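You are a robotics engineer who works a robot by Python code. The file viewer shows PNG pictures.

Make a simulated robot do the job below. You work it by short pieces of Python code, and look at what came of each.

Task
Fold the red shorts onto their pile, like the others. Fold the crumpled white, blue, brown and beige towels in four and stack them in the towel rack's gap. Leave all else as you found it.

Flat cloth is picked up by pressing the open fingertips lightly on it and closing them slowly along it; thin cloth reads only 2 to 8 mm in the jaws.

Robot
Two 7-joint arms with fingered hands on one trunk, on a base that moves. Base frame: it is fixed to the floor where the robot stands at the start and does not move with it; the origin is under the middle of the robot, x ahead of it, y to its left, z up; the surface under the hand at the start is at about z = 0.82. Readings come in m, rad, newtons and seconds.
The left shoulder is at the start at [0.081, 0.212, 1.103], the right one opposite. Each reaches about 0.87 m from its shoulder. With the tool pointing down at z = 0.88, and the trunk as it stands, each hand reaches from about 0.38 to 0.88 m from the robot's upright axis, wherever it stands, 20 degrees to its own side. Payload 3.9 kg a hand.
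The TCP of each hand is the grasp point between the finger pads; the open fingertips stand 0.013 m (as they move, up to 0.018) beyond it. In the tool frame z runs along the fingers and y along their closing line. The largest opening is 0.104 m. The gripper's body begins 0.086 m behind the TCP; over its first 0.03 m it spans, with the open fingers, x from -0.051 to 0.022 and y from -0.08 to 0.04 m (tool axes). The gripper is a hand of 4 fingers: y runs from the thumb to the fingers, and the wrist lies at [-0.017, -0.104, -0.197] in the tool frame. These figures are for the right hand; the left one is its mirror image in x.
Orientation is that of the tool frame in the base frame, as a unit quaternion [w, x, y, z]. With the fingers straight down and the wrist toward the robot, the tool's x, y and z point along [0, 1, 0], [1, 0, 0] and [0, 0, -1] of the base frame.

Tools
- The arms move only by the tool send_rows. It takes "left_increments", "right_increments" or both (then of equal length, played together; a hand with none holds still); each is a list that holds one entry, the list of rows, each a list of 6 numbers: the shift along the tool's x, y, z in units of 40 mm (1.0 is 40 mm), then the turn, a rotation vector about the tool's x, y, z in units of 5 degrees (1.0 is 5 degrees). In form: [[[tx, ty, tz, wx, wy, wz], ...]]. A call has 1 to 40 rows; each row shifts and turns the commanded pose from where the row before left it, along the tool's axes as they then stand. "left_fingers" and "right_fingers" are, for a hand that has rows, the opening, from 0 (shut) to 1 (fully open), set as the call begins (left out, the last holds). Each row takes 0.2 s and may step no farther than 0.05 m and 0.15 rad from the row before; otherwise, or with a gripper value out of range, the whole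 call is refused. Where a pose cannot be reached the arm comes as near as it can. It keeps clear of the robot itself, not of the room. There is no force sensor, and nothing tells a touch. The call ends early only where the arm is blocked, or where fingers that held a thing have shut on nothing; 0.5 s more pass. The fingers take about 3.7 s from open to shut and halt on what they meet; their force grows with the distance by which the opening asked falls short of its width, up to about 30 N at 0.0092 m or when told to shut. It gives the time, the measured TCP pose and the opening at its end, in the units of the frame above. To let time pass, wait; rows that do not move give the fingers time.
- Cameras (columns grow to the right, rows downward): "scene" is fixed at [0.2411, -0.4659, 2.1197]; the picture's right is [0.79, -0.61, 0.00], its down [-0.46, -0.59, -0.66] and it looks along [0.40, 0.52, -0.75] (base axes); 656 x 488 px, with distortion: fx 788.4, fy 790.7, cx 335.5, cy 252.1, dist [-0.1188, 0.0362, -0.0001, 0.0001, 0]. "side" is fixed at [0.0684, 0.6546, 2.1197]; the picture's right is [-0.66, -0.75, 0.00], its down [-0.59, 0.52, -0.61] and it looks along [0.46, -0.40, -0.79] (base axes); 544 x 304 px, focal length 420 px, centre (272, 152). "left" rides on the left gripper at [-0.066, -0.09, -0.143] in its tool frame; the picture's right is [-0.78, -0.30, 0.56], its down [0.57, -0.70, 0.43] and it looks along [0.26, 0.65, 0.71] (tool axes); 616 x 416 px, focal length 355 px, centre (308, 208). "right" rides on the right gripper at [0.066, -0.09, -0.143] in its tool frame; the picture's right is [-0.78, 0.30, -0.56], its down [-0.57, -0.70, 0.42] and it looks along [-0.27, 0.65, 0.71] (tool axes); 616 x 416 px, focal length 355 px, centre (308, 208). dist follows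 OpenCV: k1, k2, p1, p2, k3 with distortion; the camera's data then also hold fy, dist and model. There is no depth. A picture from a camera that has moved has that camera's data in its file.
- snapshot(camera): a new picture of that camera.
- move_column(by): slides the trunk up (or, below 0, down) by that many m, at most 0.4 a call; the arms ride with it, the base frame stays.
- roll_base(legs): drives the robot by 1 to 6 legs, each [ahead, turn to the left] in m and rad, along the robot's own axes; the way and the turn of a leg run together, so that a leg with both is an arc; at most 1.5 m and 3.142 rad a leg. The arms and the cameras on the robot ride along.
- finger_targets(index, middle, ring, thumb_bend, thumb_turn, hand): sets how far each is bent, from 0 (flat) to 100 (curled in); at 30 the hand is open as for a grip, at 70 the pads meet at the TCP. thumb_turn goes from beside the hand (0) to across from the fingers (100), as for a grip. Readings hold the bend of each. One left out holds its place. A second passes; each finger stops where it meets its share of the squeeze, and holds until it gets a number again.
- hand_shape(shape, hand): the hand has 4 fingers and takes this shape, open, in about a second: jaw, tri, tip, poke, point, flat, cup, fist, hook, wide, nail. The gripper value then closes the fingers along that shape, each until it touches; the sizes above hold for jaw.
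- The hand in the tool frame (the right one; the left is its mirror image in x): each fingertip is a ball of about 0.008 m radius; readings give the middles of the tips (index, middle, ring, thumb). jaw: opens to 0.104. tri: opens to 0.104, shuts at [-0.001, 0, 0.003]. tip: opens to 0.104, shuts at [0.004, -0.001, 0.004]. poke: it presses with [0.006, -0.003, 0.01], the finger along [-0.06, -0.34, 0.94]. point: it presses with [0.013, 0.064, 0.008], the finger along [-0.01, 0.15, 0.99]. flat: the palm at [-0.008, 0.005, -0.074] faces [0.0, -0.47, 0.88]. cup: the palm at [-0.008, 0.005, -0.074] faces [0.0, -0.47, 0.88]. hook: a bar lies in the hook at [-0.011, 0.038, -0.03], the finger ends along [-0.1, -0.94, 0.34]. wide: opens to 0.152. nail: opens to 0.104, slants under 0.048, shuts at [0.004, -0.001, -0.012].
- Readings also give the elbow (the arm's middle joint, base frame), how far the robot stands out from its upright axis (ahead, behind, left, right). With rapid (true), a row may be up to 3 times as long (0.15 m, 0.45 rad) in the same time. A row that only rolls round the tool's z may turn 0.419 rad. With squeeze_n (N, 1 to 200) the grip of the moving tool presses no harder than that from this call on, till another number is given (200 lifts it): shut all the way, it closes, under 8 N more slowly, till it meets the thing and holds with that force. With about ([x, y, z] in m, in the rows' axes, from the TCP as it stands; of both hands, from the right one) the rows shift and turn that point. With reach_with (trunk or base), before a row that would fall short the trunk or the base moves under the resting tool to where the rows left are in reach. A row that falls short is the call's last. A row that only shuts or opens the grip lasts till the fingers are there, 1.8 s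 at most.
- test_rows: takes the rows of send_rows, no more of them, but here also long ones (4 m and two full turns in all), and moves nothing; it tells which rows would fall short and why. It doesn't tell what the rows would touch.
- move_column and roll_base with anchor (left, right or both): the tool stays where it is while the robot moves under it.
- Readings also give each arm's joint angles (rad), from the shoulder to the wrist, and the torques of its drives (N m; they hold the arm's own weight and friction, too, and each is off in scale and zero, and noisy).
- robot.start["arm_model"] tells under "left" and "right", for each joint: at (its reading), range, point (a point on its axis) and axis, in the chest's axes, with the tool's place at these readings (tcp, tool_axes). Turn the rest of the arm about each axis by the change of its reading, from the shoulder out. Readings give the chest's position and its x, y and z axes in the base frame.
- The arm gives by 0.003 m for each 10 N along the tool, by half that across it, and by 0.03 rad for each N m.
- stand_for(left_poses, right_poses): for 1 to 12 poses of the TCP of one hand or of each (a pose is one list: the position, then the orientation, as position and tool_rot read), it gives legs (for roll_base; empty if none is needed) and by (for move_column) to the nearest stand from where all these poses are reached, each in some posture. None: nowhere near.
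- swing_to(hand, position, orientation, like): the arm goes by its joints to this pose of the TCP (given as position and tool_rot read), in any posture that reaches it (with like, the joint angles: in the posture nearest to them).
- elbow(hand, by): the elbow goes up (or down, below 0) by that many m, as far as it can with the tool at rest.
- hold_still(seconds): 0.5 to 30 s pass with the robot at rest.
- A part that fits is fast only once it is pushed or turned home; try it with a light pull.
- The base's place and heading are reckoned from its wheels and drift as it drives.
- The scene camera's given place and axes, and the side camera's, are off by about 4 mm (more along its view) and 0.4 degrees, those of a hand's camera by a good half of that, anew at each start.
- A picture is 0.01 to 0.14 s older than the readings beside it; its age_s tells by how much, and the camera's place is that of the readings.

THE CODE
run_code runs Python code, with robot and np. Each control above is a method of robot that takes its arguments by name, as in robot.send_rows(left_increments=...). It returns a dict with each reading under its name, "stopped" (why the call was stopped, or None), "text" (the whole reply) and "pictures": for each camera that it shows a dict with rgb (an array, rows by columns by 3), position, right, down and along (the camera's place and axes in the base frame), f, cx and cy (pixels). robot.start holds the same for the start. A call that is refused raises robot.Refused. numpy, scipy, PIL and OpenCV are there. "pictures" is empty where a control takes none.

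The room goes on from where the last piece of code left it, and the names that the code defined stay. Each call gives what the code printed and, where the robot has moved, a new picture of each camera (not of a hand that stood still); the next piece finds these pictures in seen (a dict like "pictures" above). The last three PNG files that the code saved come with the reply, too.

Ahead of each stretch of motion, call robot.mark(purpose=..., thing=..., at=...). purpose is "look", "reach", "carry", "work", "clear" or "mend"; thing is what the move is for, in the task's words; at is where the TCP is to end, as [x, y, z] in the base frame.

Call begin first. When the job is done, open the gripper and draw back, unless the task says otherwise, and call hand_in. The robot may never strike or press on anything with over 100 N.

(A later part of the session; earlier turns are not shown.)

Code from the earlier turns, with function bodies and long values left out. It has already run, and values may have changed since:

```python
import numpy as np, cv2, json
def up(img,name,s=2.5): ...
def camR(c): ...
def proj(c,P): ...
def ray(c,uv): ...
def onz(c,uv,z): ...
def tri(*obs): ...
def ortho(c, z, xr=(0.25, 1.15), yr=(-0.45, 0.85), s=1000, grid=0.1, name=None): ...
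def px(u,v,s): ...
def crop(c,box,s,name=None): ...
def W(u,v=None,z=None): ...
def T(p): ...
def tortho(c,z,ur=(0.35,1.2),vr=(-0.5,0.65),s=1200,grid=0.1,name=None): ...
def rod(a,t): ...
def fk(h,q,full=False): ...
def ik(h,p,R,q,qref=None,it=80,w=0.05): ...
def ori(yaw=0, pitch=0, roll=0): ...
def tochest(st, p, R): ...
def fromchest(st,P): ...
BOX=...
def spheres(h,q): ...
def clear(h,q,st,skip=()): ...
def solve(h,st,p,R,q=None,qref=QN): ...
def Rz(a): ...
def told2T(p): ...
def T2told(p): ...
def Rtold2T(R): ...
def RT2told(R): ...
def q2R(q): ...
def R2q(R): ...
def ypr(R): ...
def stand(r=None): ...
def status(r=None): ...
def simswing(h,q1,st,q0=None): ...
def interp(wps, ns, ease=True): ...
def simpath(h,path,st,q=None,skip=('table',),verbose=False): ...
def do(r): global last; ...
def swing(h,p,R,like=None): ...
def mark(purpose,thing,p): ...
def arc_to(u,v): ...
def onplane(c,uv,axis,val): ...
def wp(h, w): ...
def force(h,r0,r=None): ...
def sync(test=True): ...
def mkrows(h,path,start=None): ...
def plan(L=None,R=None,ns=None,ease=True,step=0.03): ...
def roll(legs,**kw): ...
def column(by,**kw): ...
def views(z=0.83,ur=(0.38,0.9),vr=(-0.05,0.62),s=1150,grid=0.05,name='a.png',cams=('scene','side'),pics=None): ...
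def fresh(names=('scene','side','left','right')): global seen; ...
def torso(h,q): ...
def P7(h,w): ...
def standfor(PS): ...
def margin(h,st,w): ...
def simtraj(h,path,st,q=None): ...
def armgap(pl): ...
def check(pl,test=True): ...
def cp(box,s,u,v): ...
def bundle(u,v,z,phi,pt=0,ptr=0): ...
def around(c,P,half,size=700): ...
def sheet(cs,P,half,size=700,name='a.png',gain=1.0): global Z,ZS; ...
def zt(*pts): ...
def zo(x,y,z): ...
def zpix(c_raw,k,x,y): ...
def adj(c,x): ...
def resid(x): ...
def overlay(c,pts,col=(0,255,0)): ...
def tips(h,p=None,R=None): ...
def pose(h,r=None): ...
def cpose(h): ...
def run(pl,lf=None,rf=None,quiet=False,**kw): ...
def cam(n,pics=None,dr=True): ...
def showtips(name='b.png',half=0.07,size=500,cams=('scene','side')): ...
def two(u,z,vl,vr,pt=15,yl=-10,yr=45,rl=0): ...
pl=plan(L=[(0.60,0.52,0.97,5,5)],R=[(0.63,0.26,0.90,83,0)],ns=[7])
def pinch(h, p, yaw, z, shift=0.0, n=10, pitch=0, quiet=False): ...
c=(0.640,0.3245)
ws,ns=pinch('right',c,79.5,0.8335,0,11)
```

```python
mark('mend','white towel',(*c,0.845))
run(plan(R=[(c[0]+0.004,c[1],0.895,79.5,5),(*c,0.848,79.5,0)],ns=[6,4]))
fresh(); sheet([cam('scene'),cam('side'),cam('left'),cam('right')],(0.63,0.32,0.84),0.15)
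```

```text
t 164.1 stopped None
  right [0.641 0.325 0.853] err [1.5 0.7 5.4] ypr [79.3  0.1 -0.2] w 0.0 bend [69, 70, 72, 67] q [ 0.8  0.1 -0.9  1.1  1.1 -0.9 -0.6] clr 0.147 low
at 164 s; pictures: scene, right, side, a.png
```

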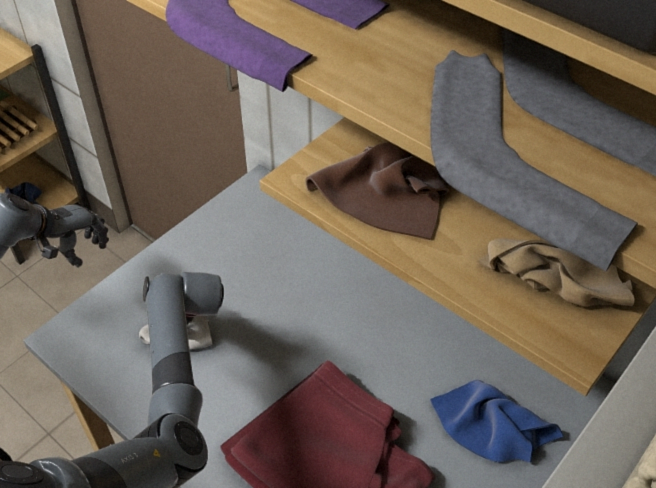

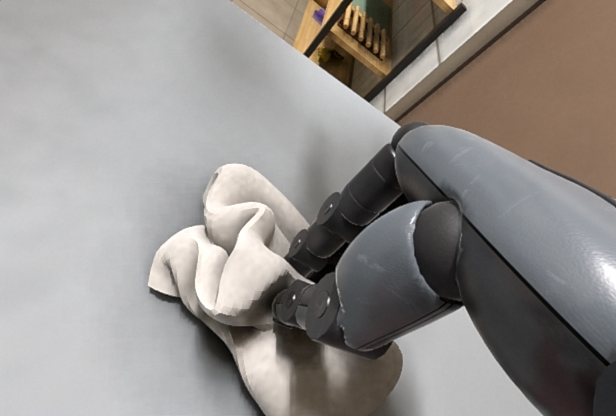

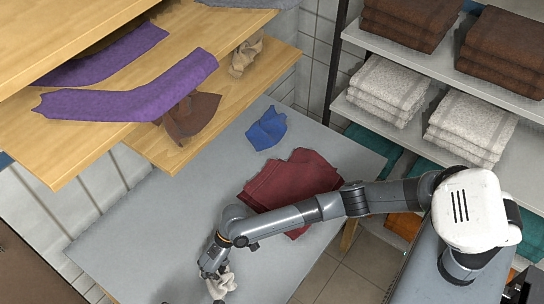

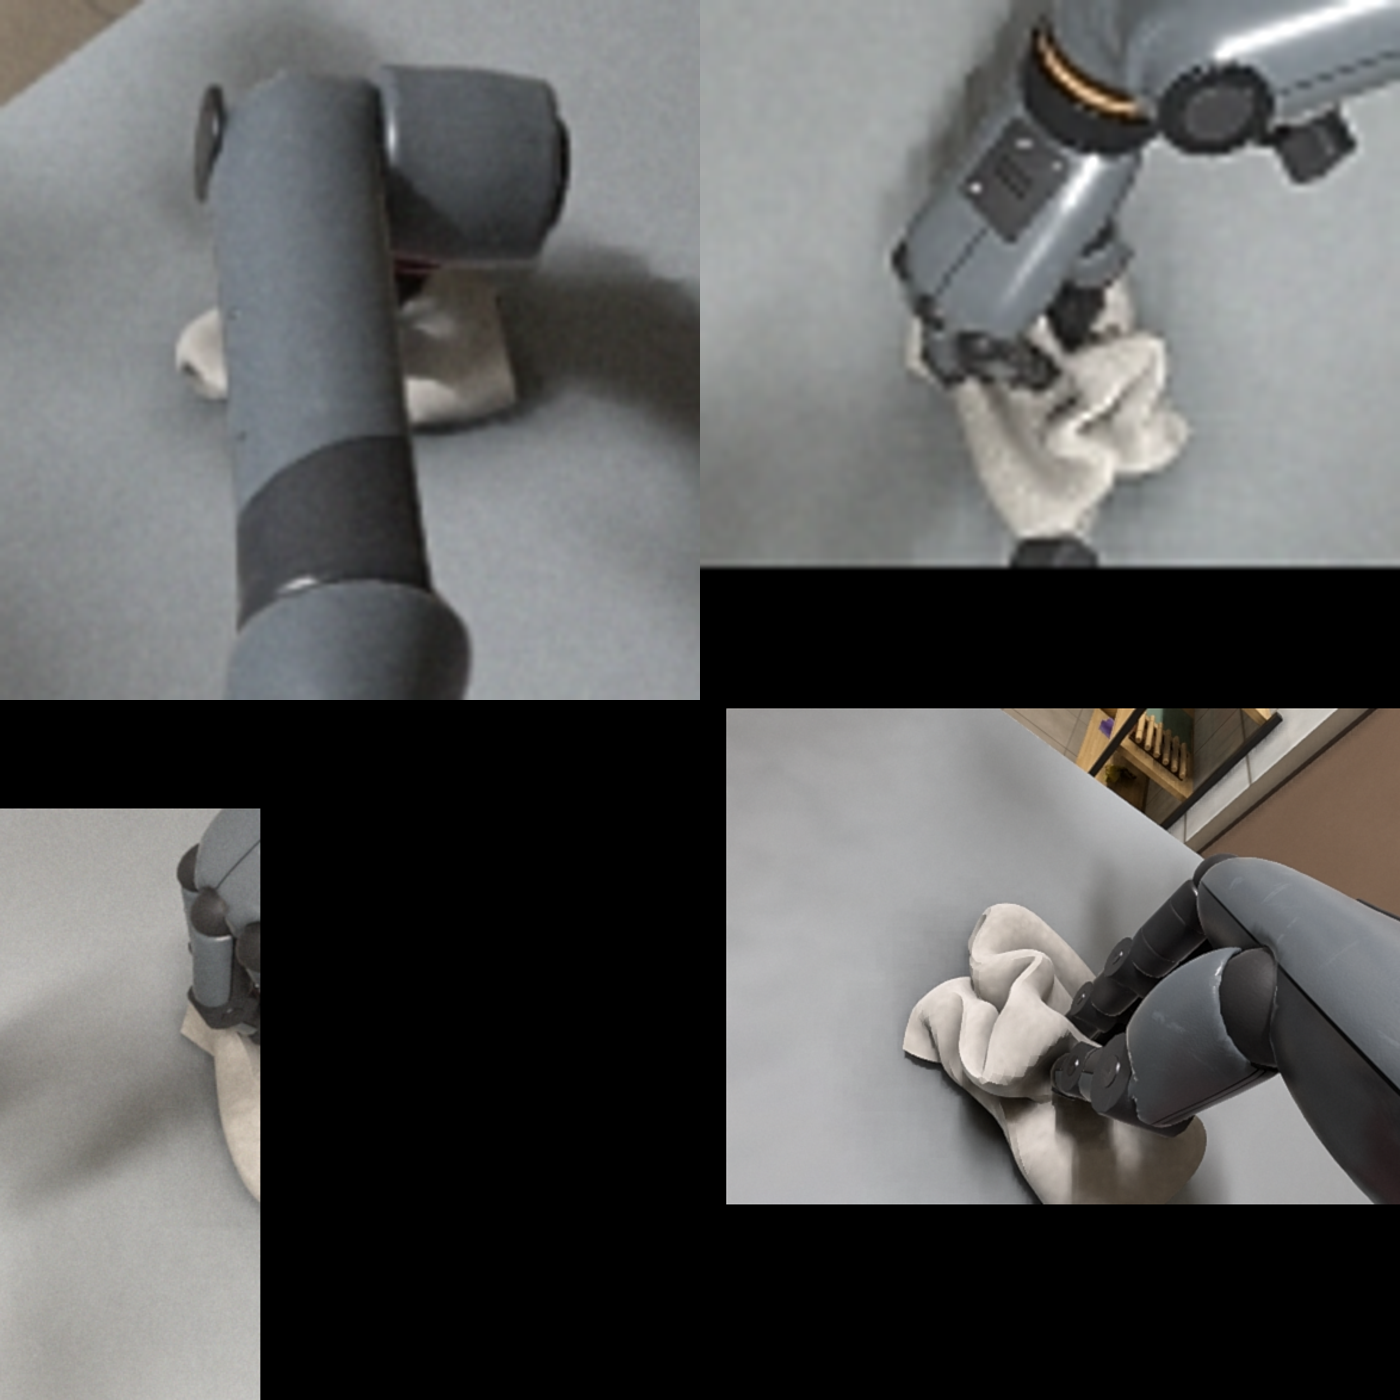

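```python
run(plan(R=[(c[0],c[1],0.856,79.5,0),(0.64,0.30,0.91,65,3),(0.62,0.22,0.94,30,5)],ns=[5,4,7]),rf=0.4)
fresh(); sheet([cam('scene'),cam('side'),cam('left'),cam('right')],(0.63,0.33,0.84),0.12)
```

```text
t 169.4 stopped None
  right [0.62  0.22  0.941] err [-0.   0.2  0.9] ypr [29.8  5.   0.2] w 0.0413 bend [54, 54, 54, 54] q [ 0.3  0.3 -0.7  1.8  0.2 -1.1  0.5] clr 0.179 low
at 169 s; pictures: scene, right, side, a.png
```

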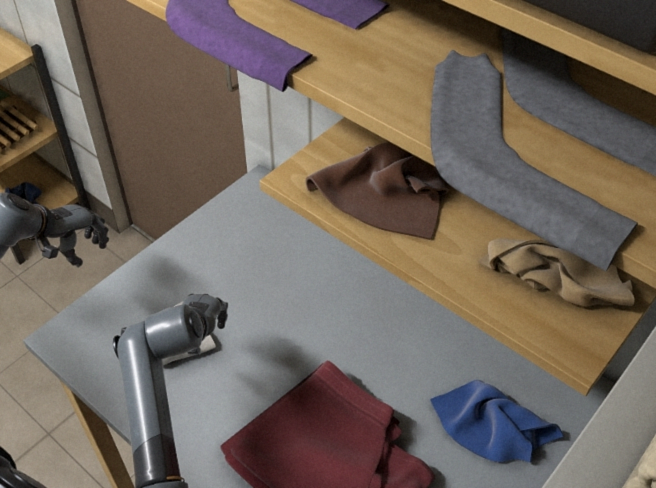

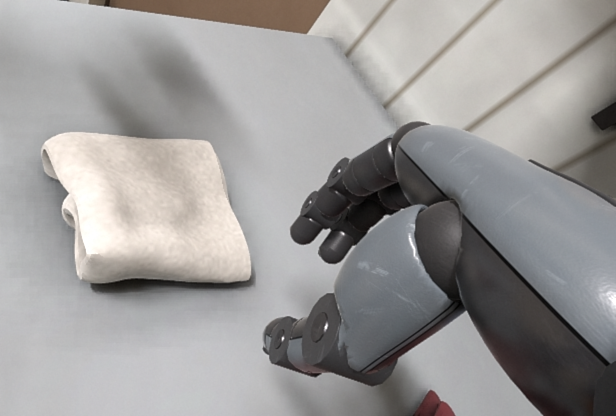

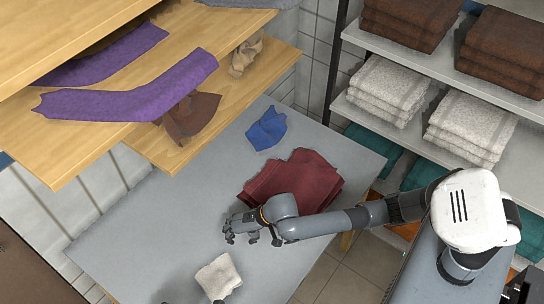

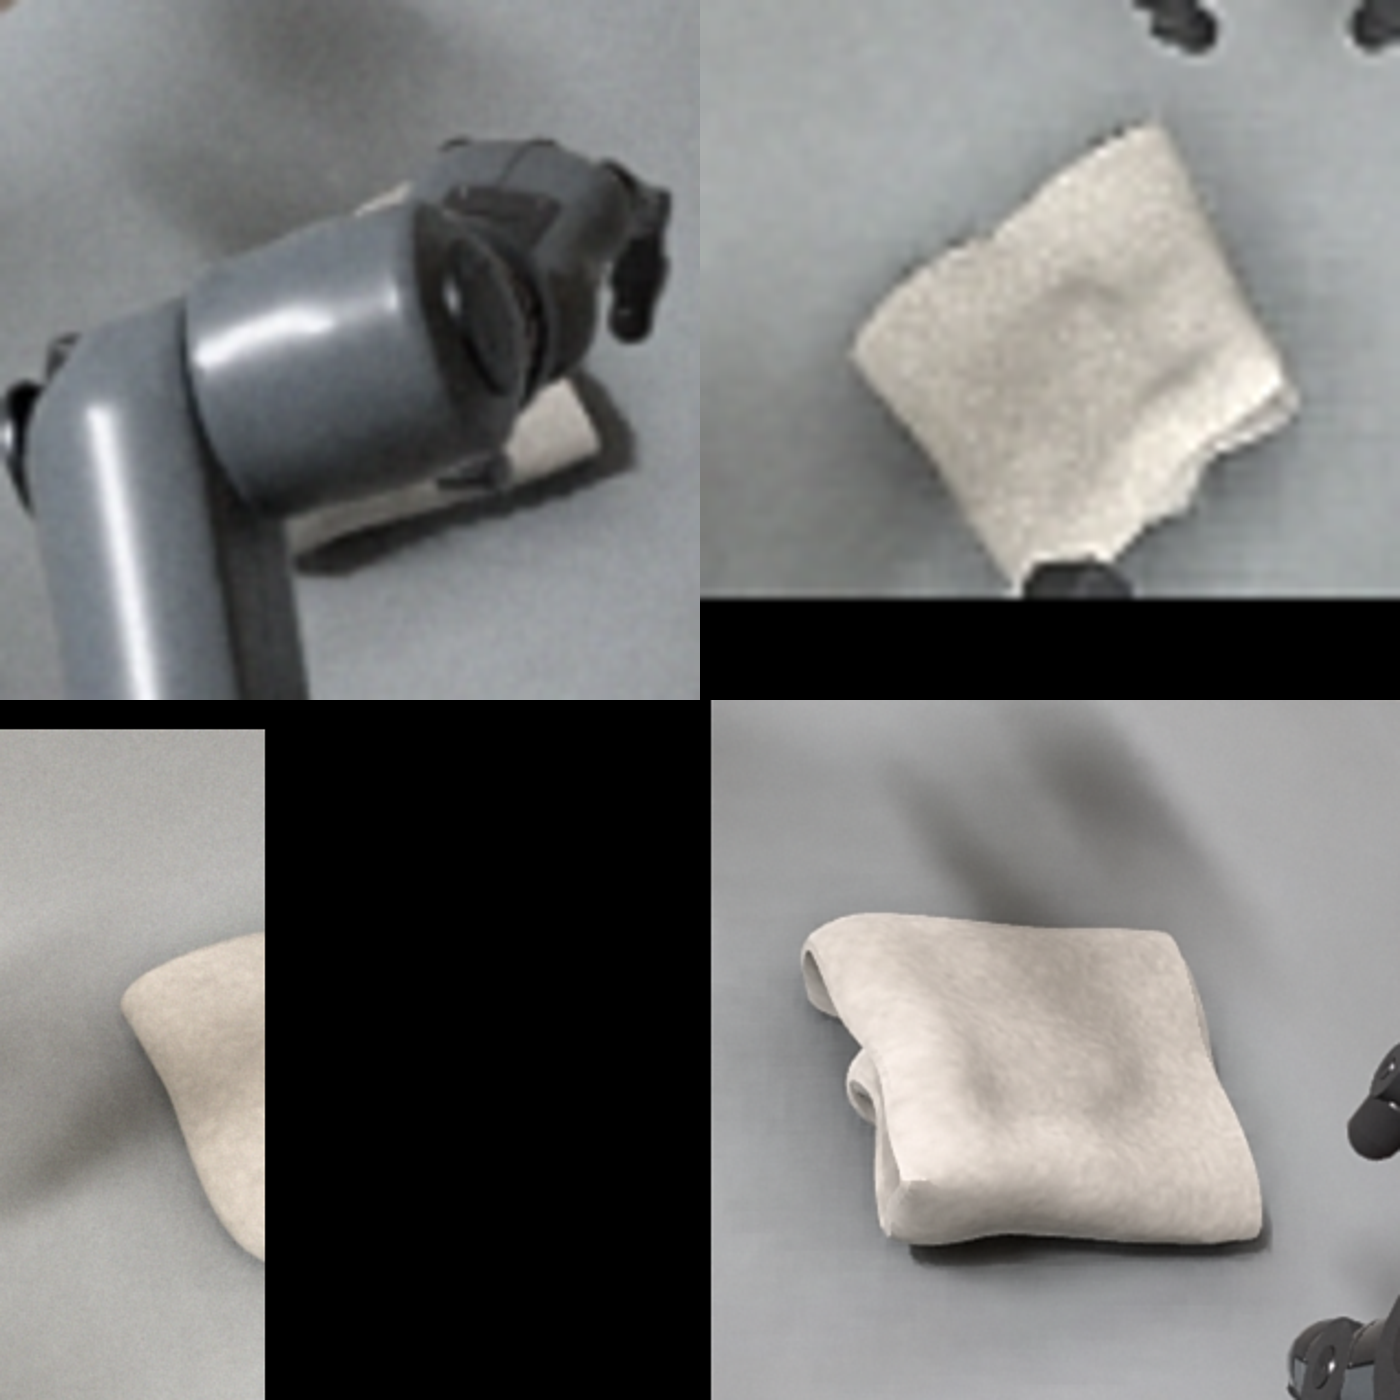

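```python
views(z=0.84,ur=(0.53,0.75),vr=(0.21,0.45),s=3000,grid=0.02,cams=('side','right'))
print('far-left',zt((853,352),(1170,937),(122,1002)),'far-right',zt((1155,122),(1258,1232),(598,445)),'near-right',zt((1283,380),(905,1185)))
crop(seen['right'],(20,110,280,310),5,'b.png')
```

```text
far-left (array([0.697, 0.367, 0.839]), array([0.005, 0.006, 0.001])) far-right (array([0.662, 0.243, 0.838]), array([0.001, 0.002, 0.002])) near-right (array([0.562, 0.296, 0.863]), array([0.002, 0.002]))
at 169 s; pictures: a.png, b.png
```

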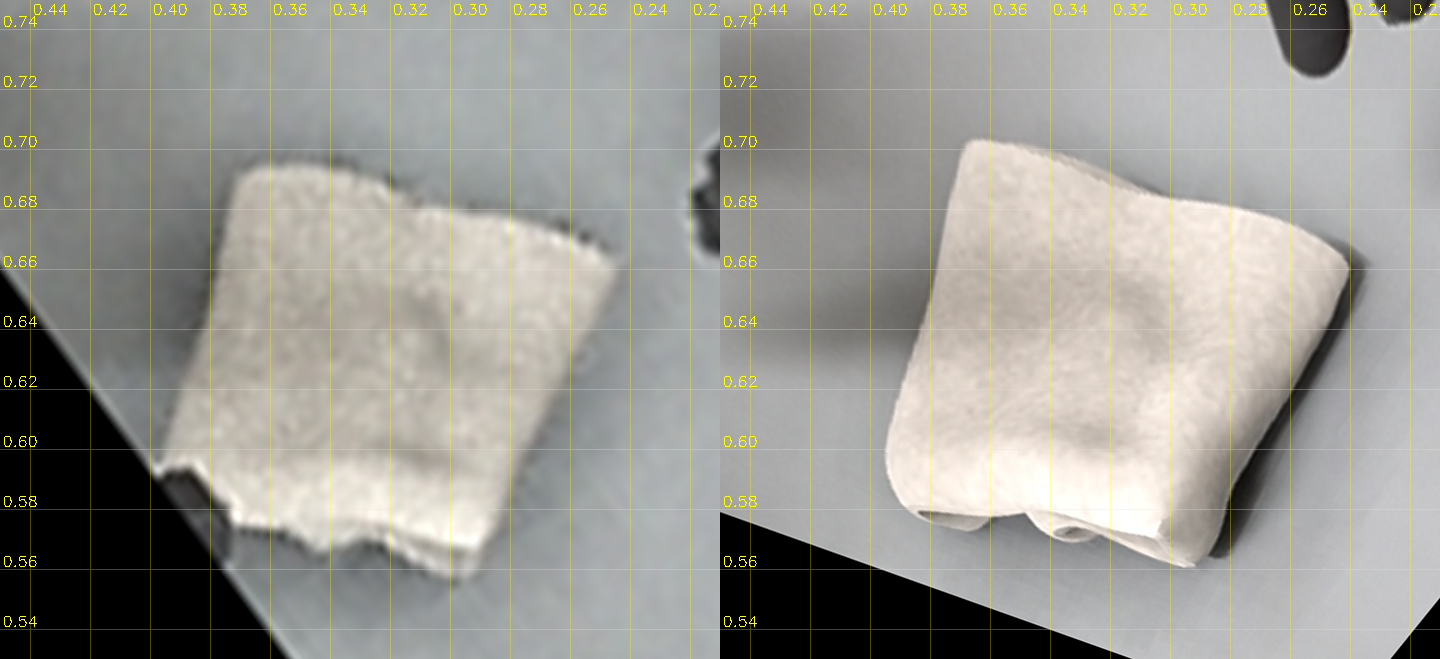

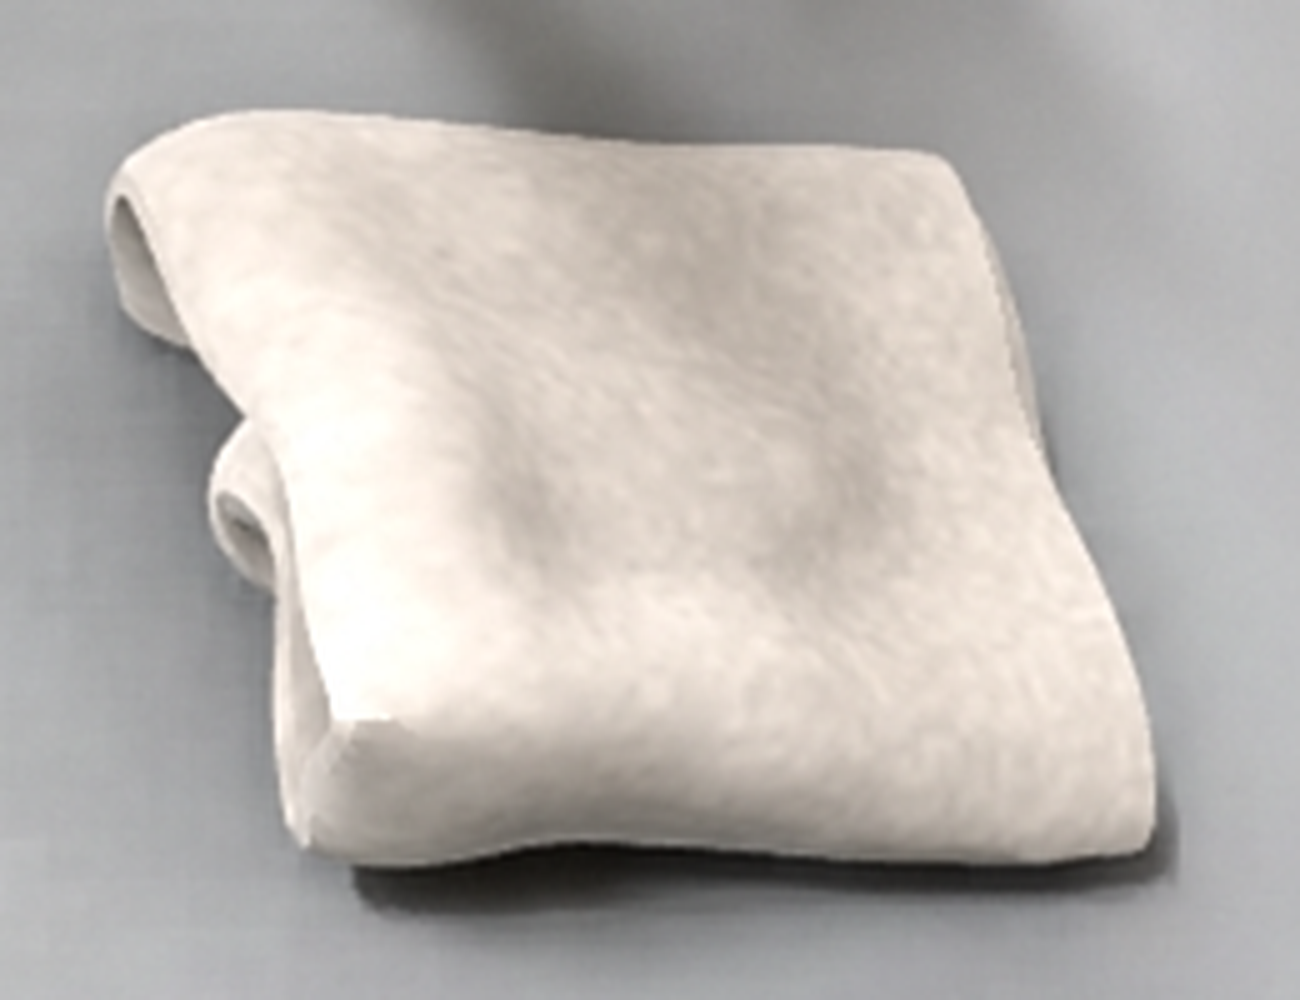

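```python
yw=68; d=Rz(yw)@np.array([1.,0,0]); e=np.array([0.612,0.267,0]); g=e+0.013*d
mark('mend','white towel',(g[0],g[1],0.836))
run(plan(R=[(g[0],g[1]-0.004,0.885,yw),(g[0],g[1],0.834,yw)],ns=[8,4]),rf=0.4)
ws,ns=pinch('right',g,yw,0.834,0.018,9); run(plan(R=ws,ns=ns,ease=False),rf=0)
pl=plan(R=[(0.63,0.305,0.89,72,0),(0.645,0.375,0.985,80,5)],ns=[3,6])
if check(pl): run(pl)
fresh(); sheet([cam('scene'),cam('side'),cam('left'),cam('right')],(0.645,0.37,0.91),0.13)
```

```text
t 172.3 stopped None
  right [0.618 0.28  0.841] err [0.6 1.2 6.9] ypr [68.   0.8 -0.4] w 0.0413 bend [55, 55, 54, 54] q [ 0.6  0.3 -0.9  1.4  0.8 -0.9 -0.3] clr 0.193 low
t 174.5 stopped None
  right [0.625 0.299 0.841] err [1.  3.1 7. ] ypr [68.1  0.6 -0.4] w 0.0 bend [69, 71, 71, 65] q [ 0.6  0.2 -0.9  1.3  0.8 -0.9 -0.3] clr 0.185 low
right 9 rows; max step 0.025 0.034 [ 0.89  0.17 -0.8   1.29  1.05 -1.06 -0.42] err 0.0002 clr 0.121 ('low', 15, 8)
arm gap 0.077 8 [20, 20]
every row is in reach

t 177.0 stopped None
  right [0.645 0.376 0.986] err [-0.1  0.8  0.7] ypr [79.9  4.9 -0.1] w 0.0 bend [69, 71, 72, 66] q [ 0.9  0.2 -0.9  1.3  1.1 -1.  -0.4] clr 0.121 low
at 178 s; pictures: scene, right, side, a.png
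```

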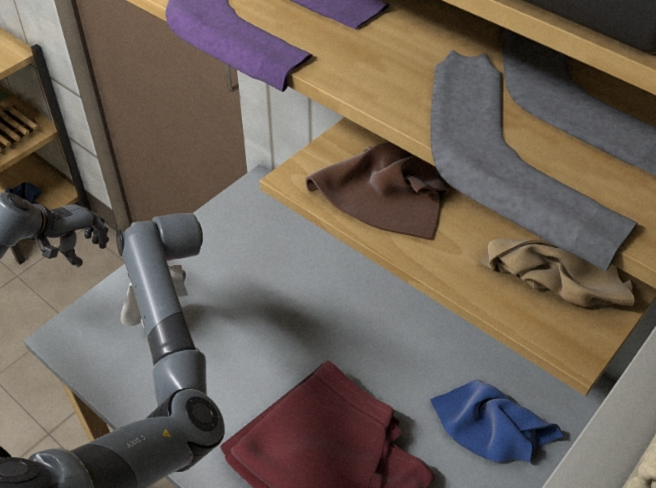

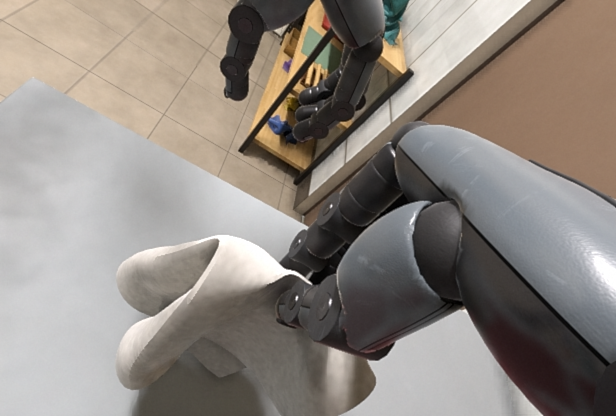

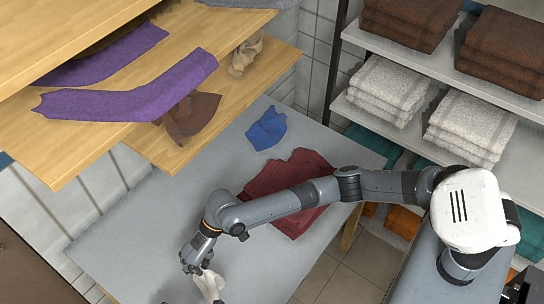

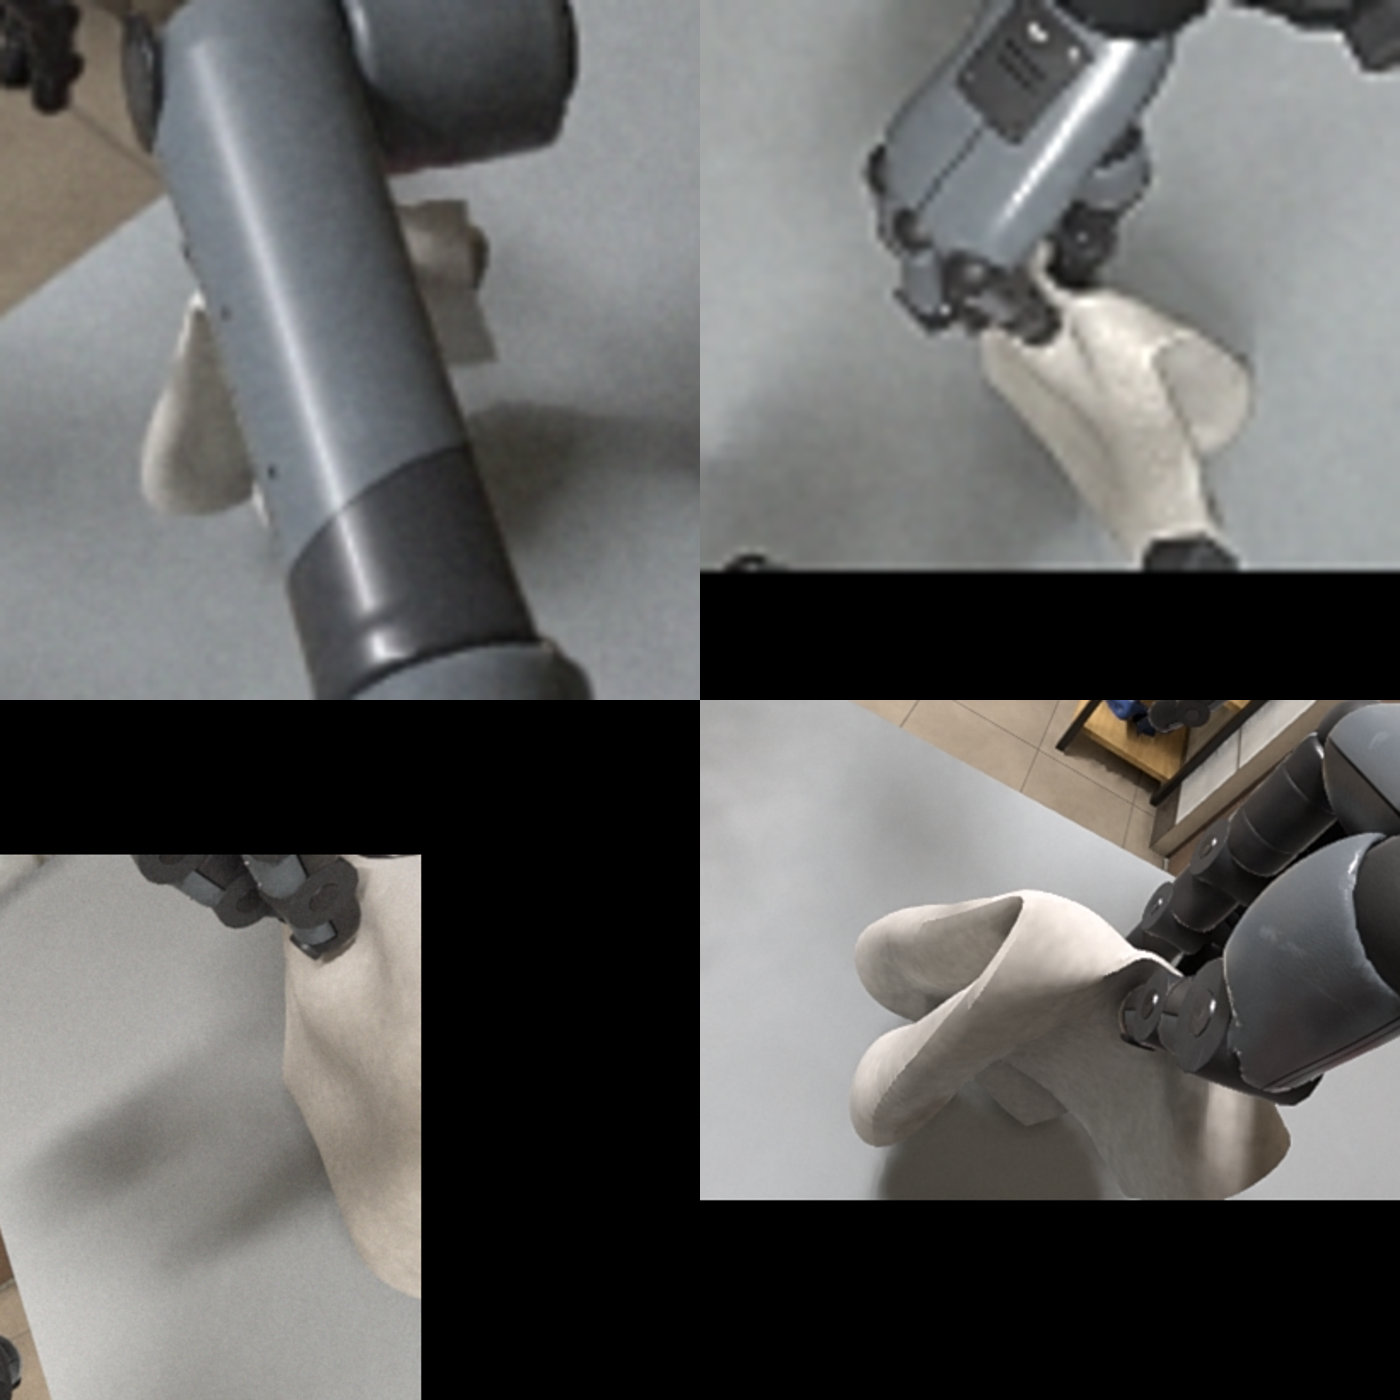

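```python
pl=plan(R=[(0.64,0.325,0.95,80,12),(0.628,0.245,0.895,80,12),(0.62,0.195,0.868,80,0)],ns=[4,5,4])
if check(pl): run(pl)
fresh(); sheet([cam('scene'),cam('side'),cam('left'),cam('right')],(0.63,0.28,0.85),0.15)
```

```text
right 13 rows; max step 0.021 0.071 [ 0.6   0.54 -0.85  1.52  1.17 -0.98 -0.62] err 0.0 clr 0.122 ('low', 15, 0)
arm gap 0.088 0 [20, 20]
every row is in reach

t 183.2 stopped None
  right [0.621 0.195 0.868] err [ 0.7 -0.1  0.3] ypr [80.  -0.1 -0.2] w 0.0 bend [69, 71, 72, 67] q [ 0.6  0.5 -0.8  1.5  1.2 -1.  -0.6] clr 0.158 low
at 183 s; pictures: scene, right, side, a.png
```

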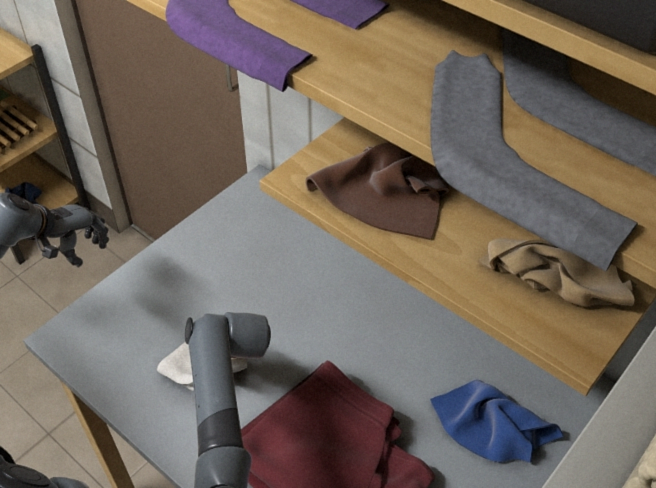

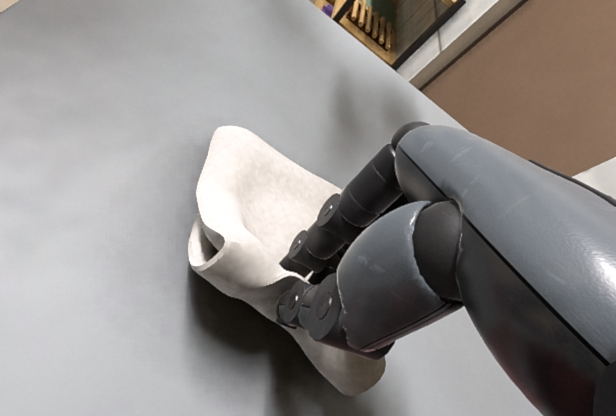

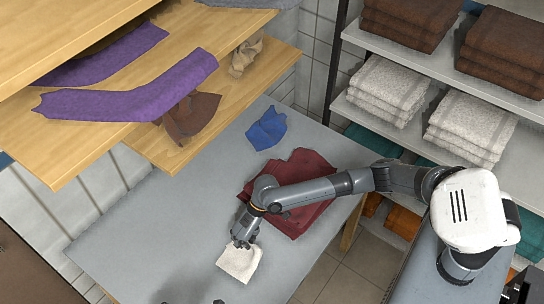

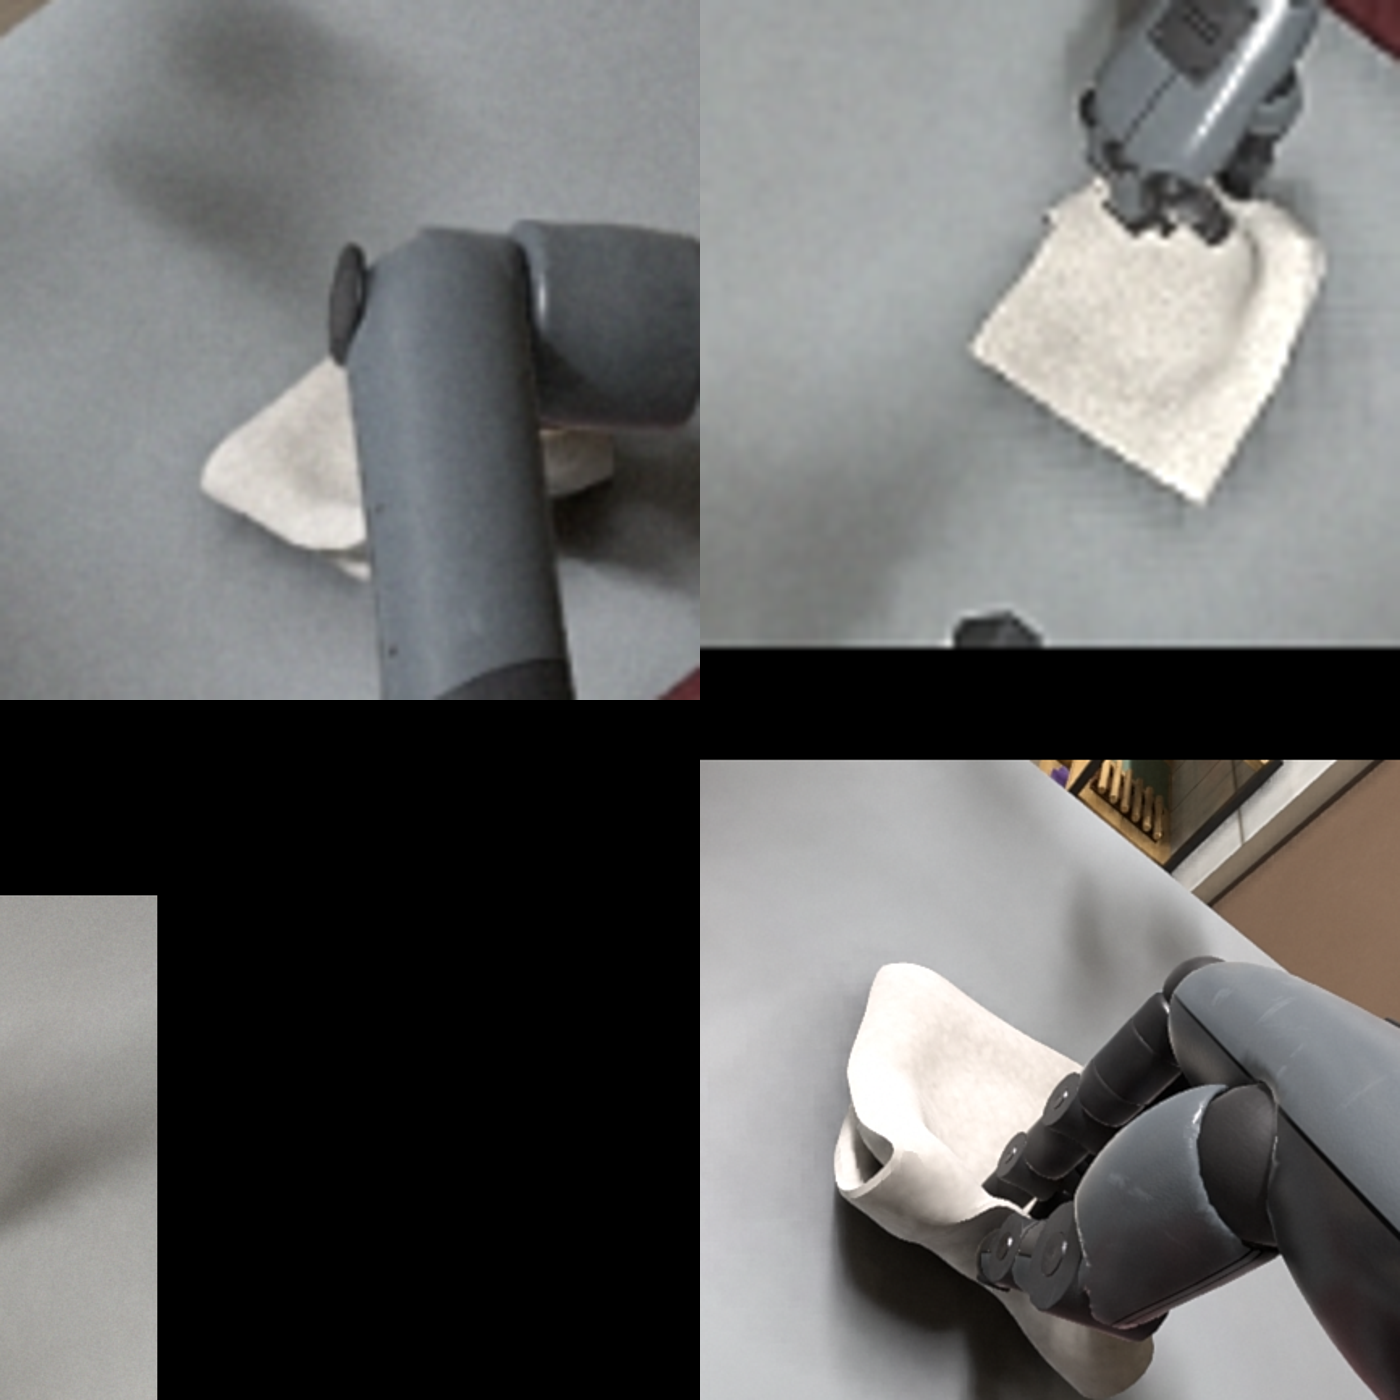

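```python
run(plan(R=[(0.618,0.185,0.855,80,0),(0.616,0.175,0.855,80,0),(0.60,0.12,0.92,55,5)],ns=[2,4,5]),rf=0.45)
fresh(); sheet([cam('scene'),cam('side'),cam('right'),cam('left')],(0.62,0.26,0.84),0.12)
```

```text
t 186.0 stopped None
  right [0.6   0.12  0.921] err [ 0.1 -0.   1.4] ypr [54.8  4.9  0.1] w 0.0472 bend [52, 52, 52, 52] q [ 0.3  0.8 -0.7  1.9  0.8 -0.9 -0.1] clr 0.205 low
at 186 s; pictures: scene, right, side, a.png
```

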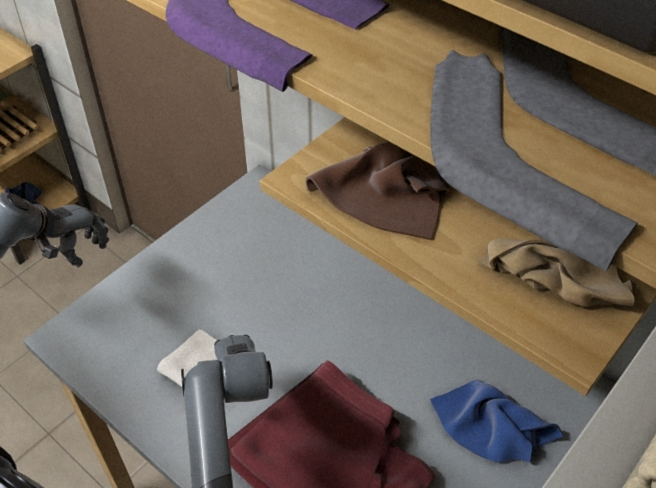

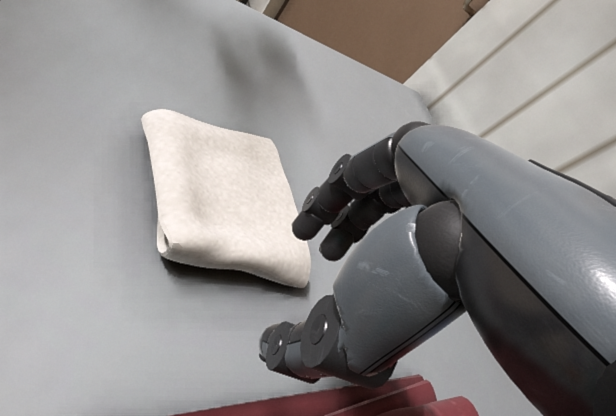

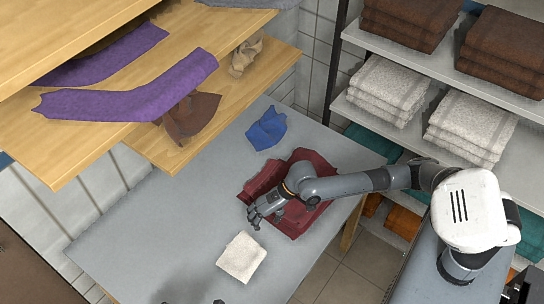

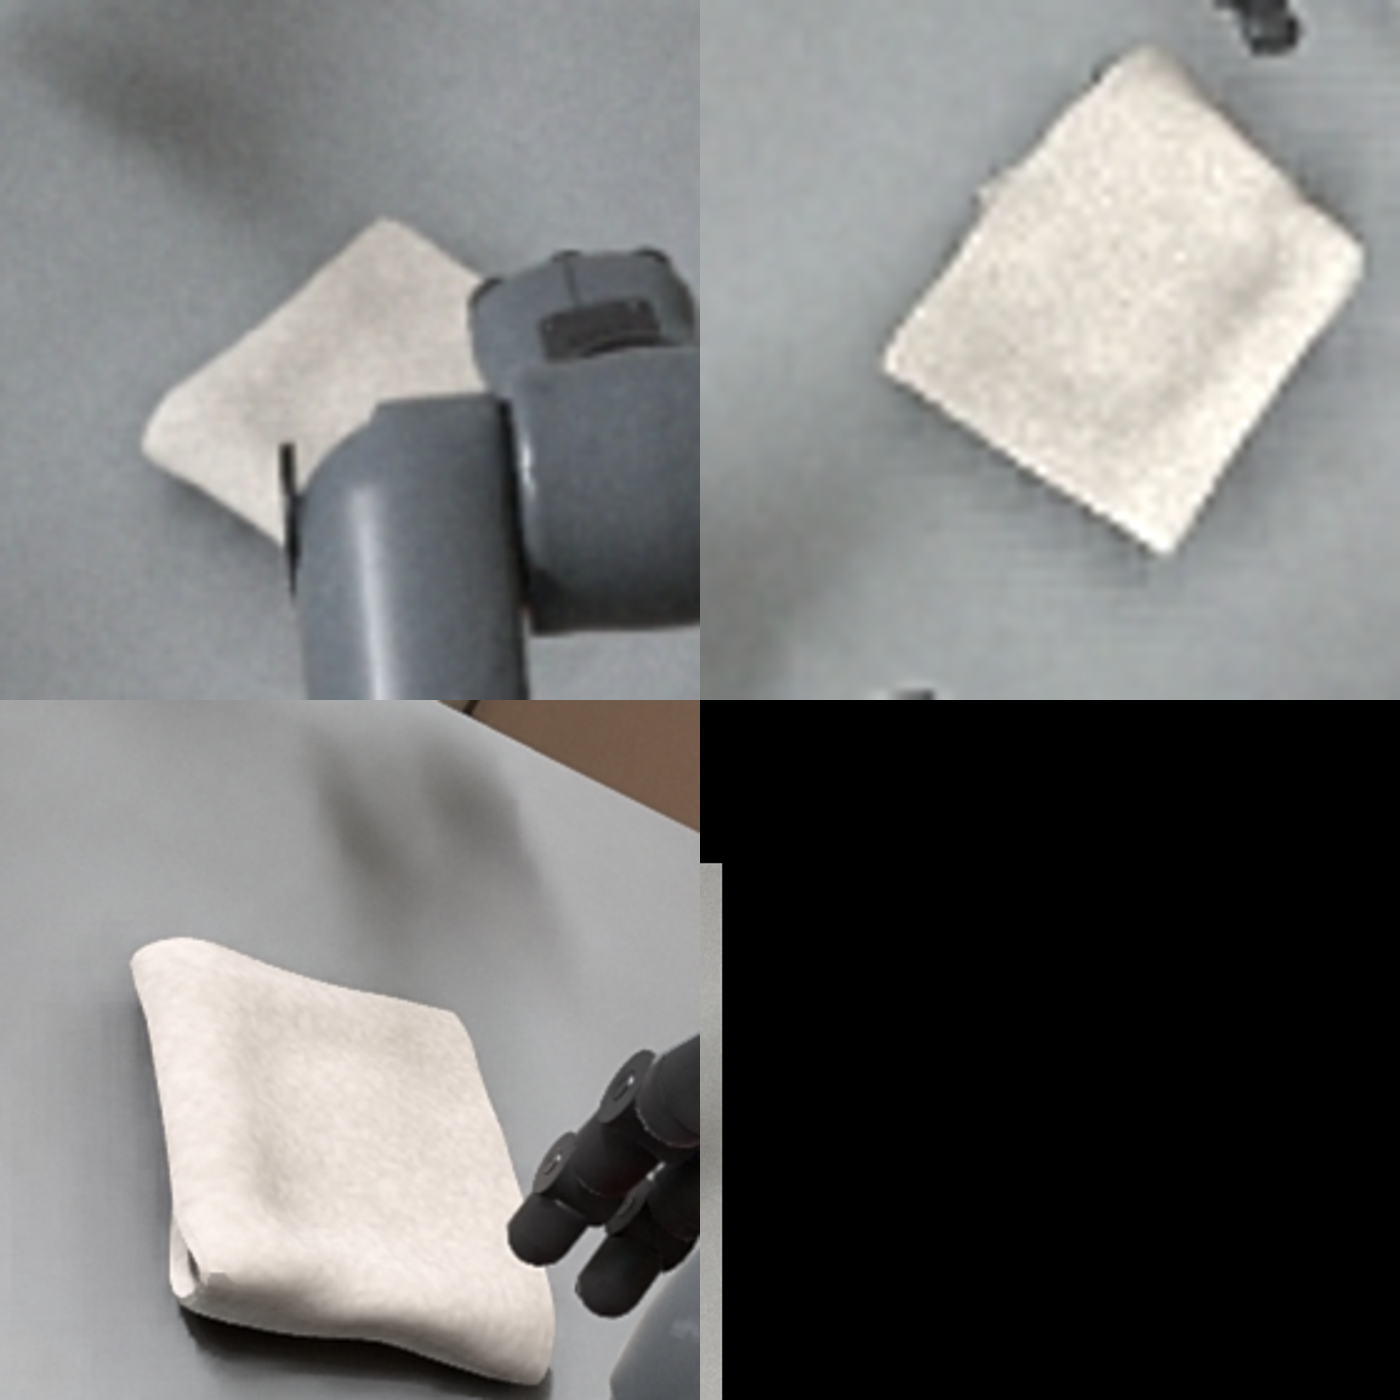

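```python
views(z=0.84,ur=(0.52,0.74),vr=(0.14,0.38),s=3000,grid=0.02,cams=('side','right'))
```

```text
at 186 s; pictures: a.png
```

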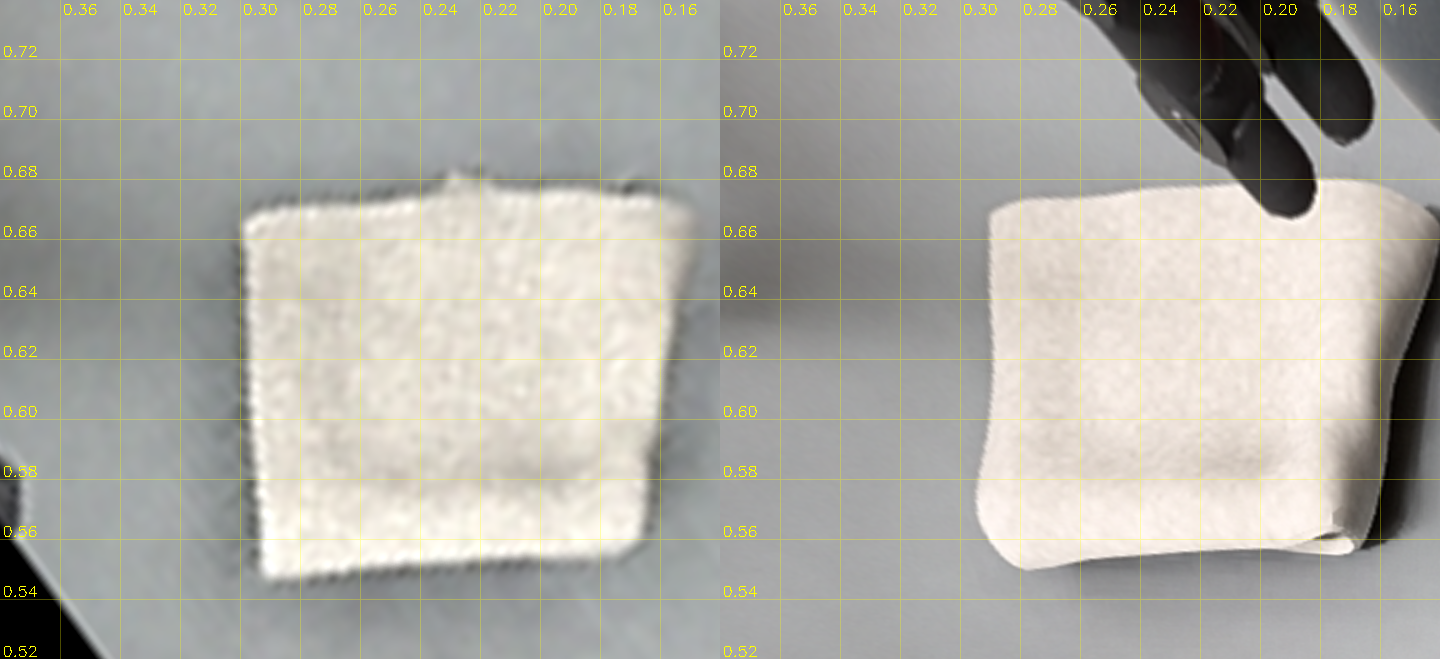

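```python
status()
fresh(['scene','side','left','right'])
views(0.83,(0.45,0.85),(0.0,0.45),1400,0.05,['scene','side','right'])
import inspect
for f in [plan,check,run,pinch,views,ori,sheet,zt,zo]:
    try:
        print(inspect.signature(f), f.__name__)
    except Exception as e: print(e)
```

```text
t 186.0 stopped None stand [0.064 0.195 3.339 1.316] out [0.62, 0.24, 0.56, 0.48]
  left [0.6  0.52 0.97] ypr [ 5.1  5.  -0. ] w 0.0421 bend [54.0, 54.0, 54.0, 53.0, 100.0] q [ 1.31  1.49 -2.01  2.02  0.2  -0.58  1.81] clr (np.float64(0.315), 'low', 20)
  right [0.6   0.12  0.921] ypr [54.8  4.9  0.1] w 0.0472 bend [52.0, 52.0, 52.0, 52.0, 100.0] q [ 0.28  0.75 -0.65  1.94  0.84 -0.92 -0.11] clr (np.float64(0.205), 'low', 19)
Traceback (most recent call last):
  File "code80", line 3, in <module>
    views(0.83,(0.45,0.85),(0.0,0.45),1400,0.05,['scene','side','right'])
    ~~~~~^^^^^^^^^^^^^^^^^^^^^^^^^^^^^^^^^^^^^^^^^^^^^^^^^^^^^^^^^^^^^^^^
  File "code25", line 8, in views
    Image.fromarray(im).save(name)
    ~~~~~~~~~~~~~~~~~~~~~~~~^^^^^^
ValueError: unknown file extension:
at 186 s; pictures: none, as the robot has not moved
```

```python
import inspect
print(BOX)
views(0.83,(0.45,0.85),(0.0,0.45),1400,0.05,cams=['scene','side','right'])
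```

```text
{'table': ((0.42, -0.415, 0.74), (1.115, 0.565, 0.82)), 'low': ((0.822, -0.412, 1.133), (1.12, 0.256, 1.158)), 'sock': ((0.72, -0.42, 1.46), (1.12, 0.6, 1.51)), 'top': ((0.74, -0.42, 1.78), (1.12, 0.6, 1.85)), 'wall': ((1.115, -1, 0), (1.3, 0.7, 2.2)), 'rack1': ((-0.33, -0.9, 0.845), (0.75, -0.475, 0.872)), 'rack2': ((-0.33, -0.9, 1.205), (0.75, -0.475, 1.24)), 'rack3': ((-0.33, -0.9, 1.56), (0.75, -0.475, 1.61)), 'post': ((0.73, -0.52, 0), (0.79, -0.465, 2)), 'post2': ((-0.37, -0.52, 0), (-0.3, -0.465, 2)), 'stackW': ((0.085, -0.85, 0.87), (0.72, -0.54, 0.98)), 'stackB': ((-0.3, -0.85, 1.24), (0.72, -0.53, 1.42))}
at 186 s; pictures: a.png
```

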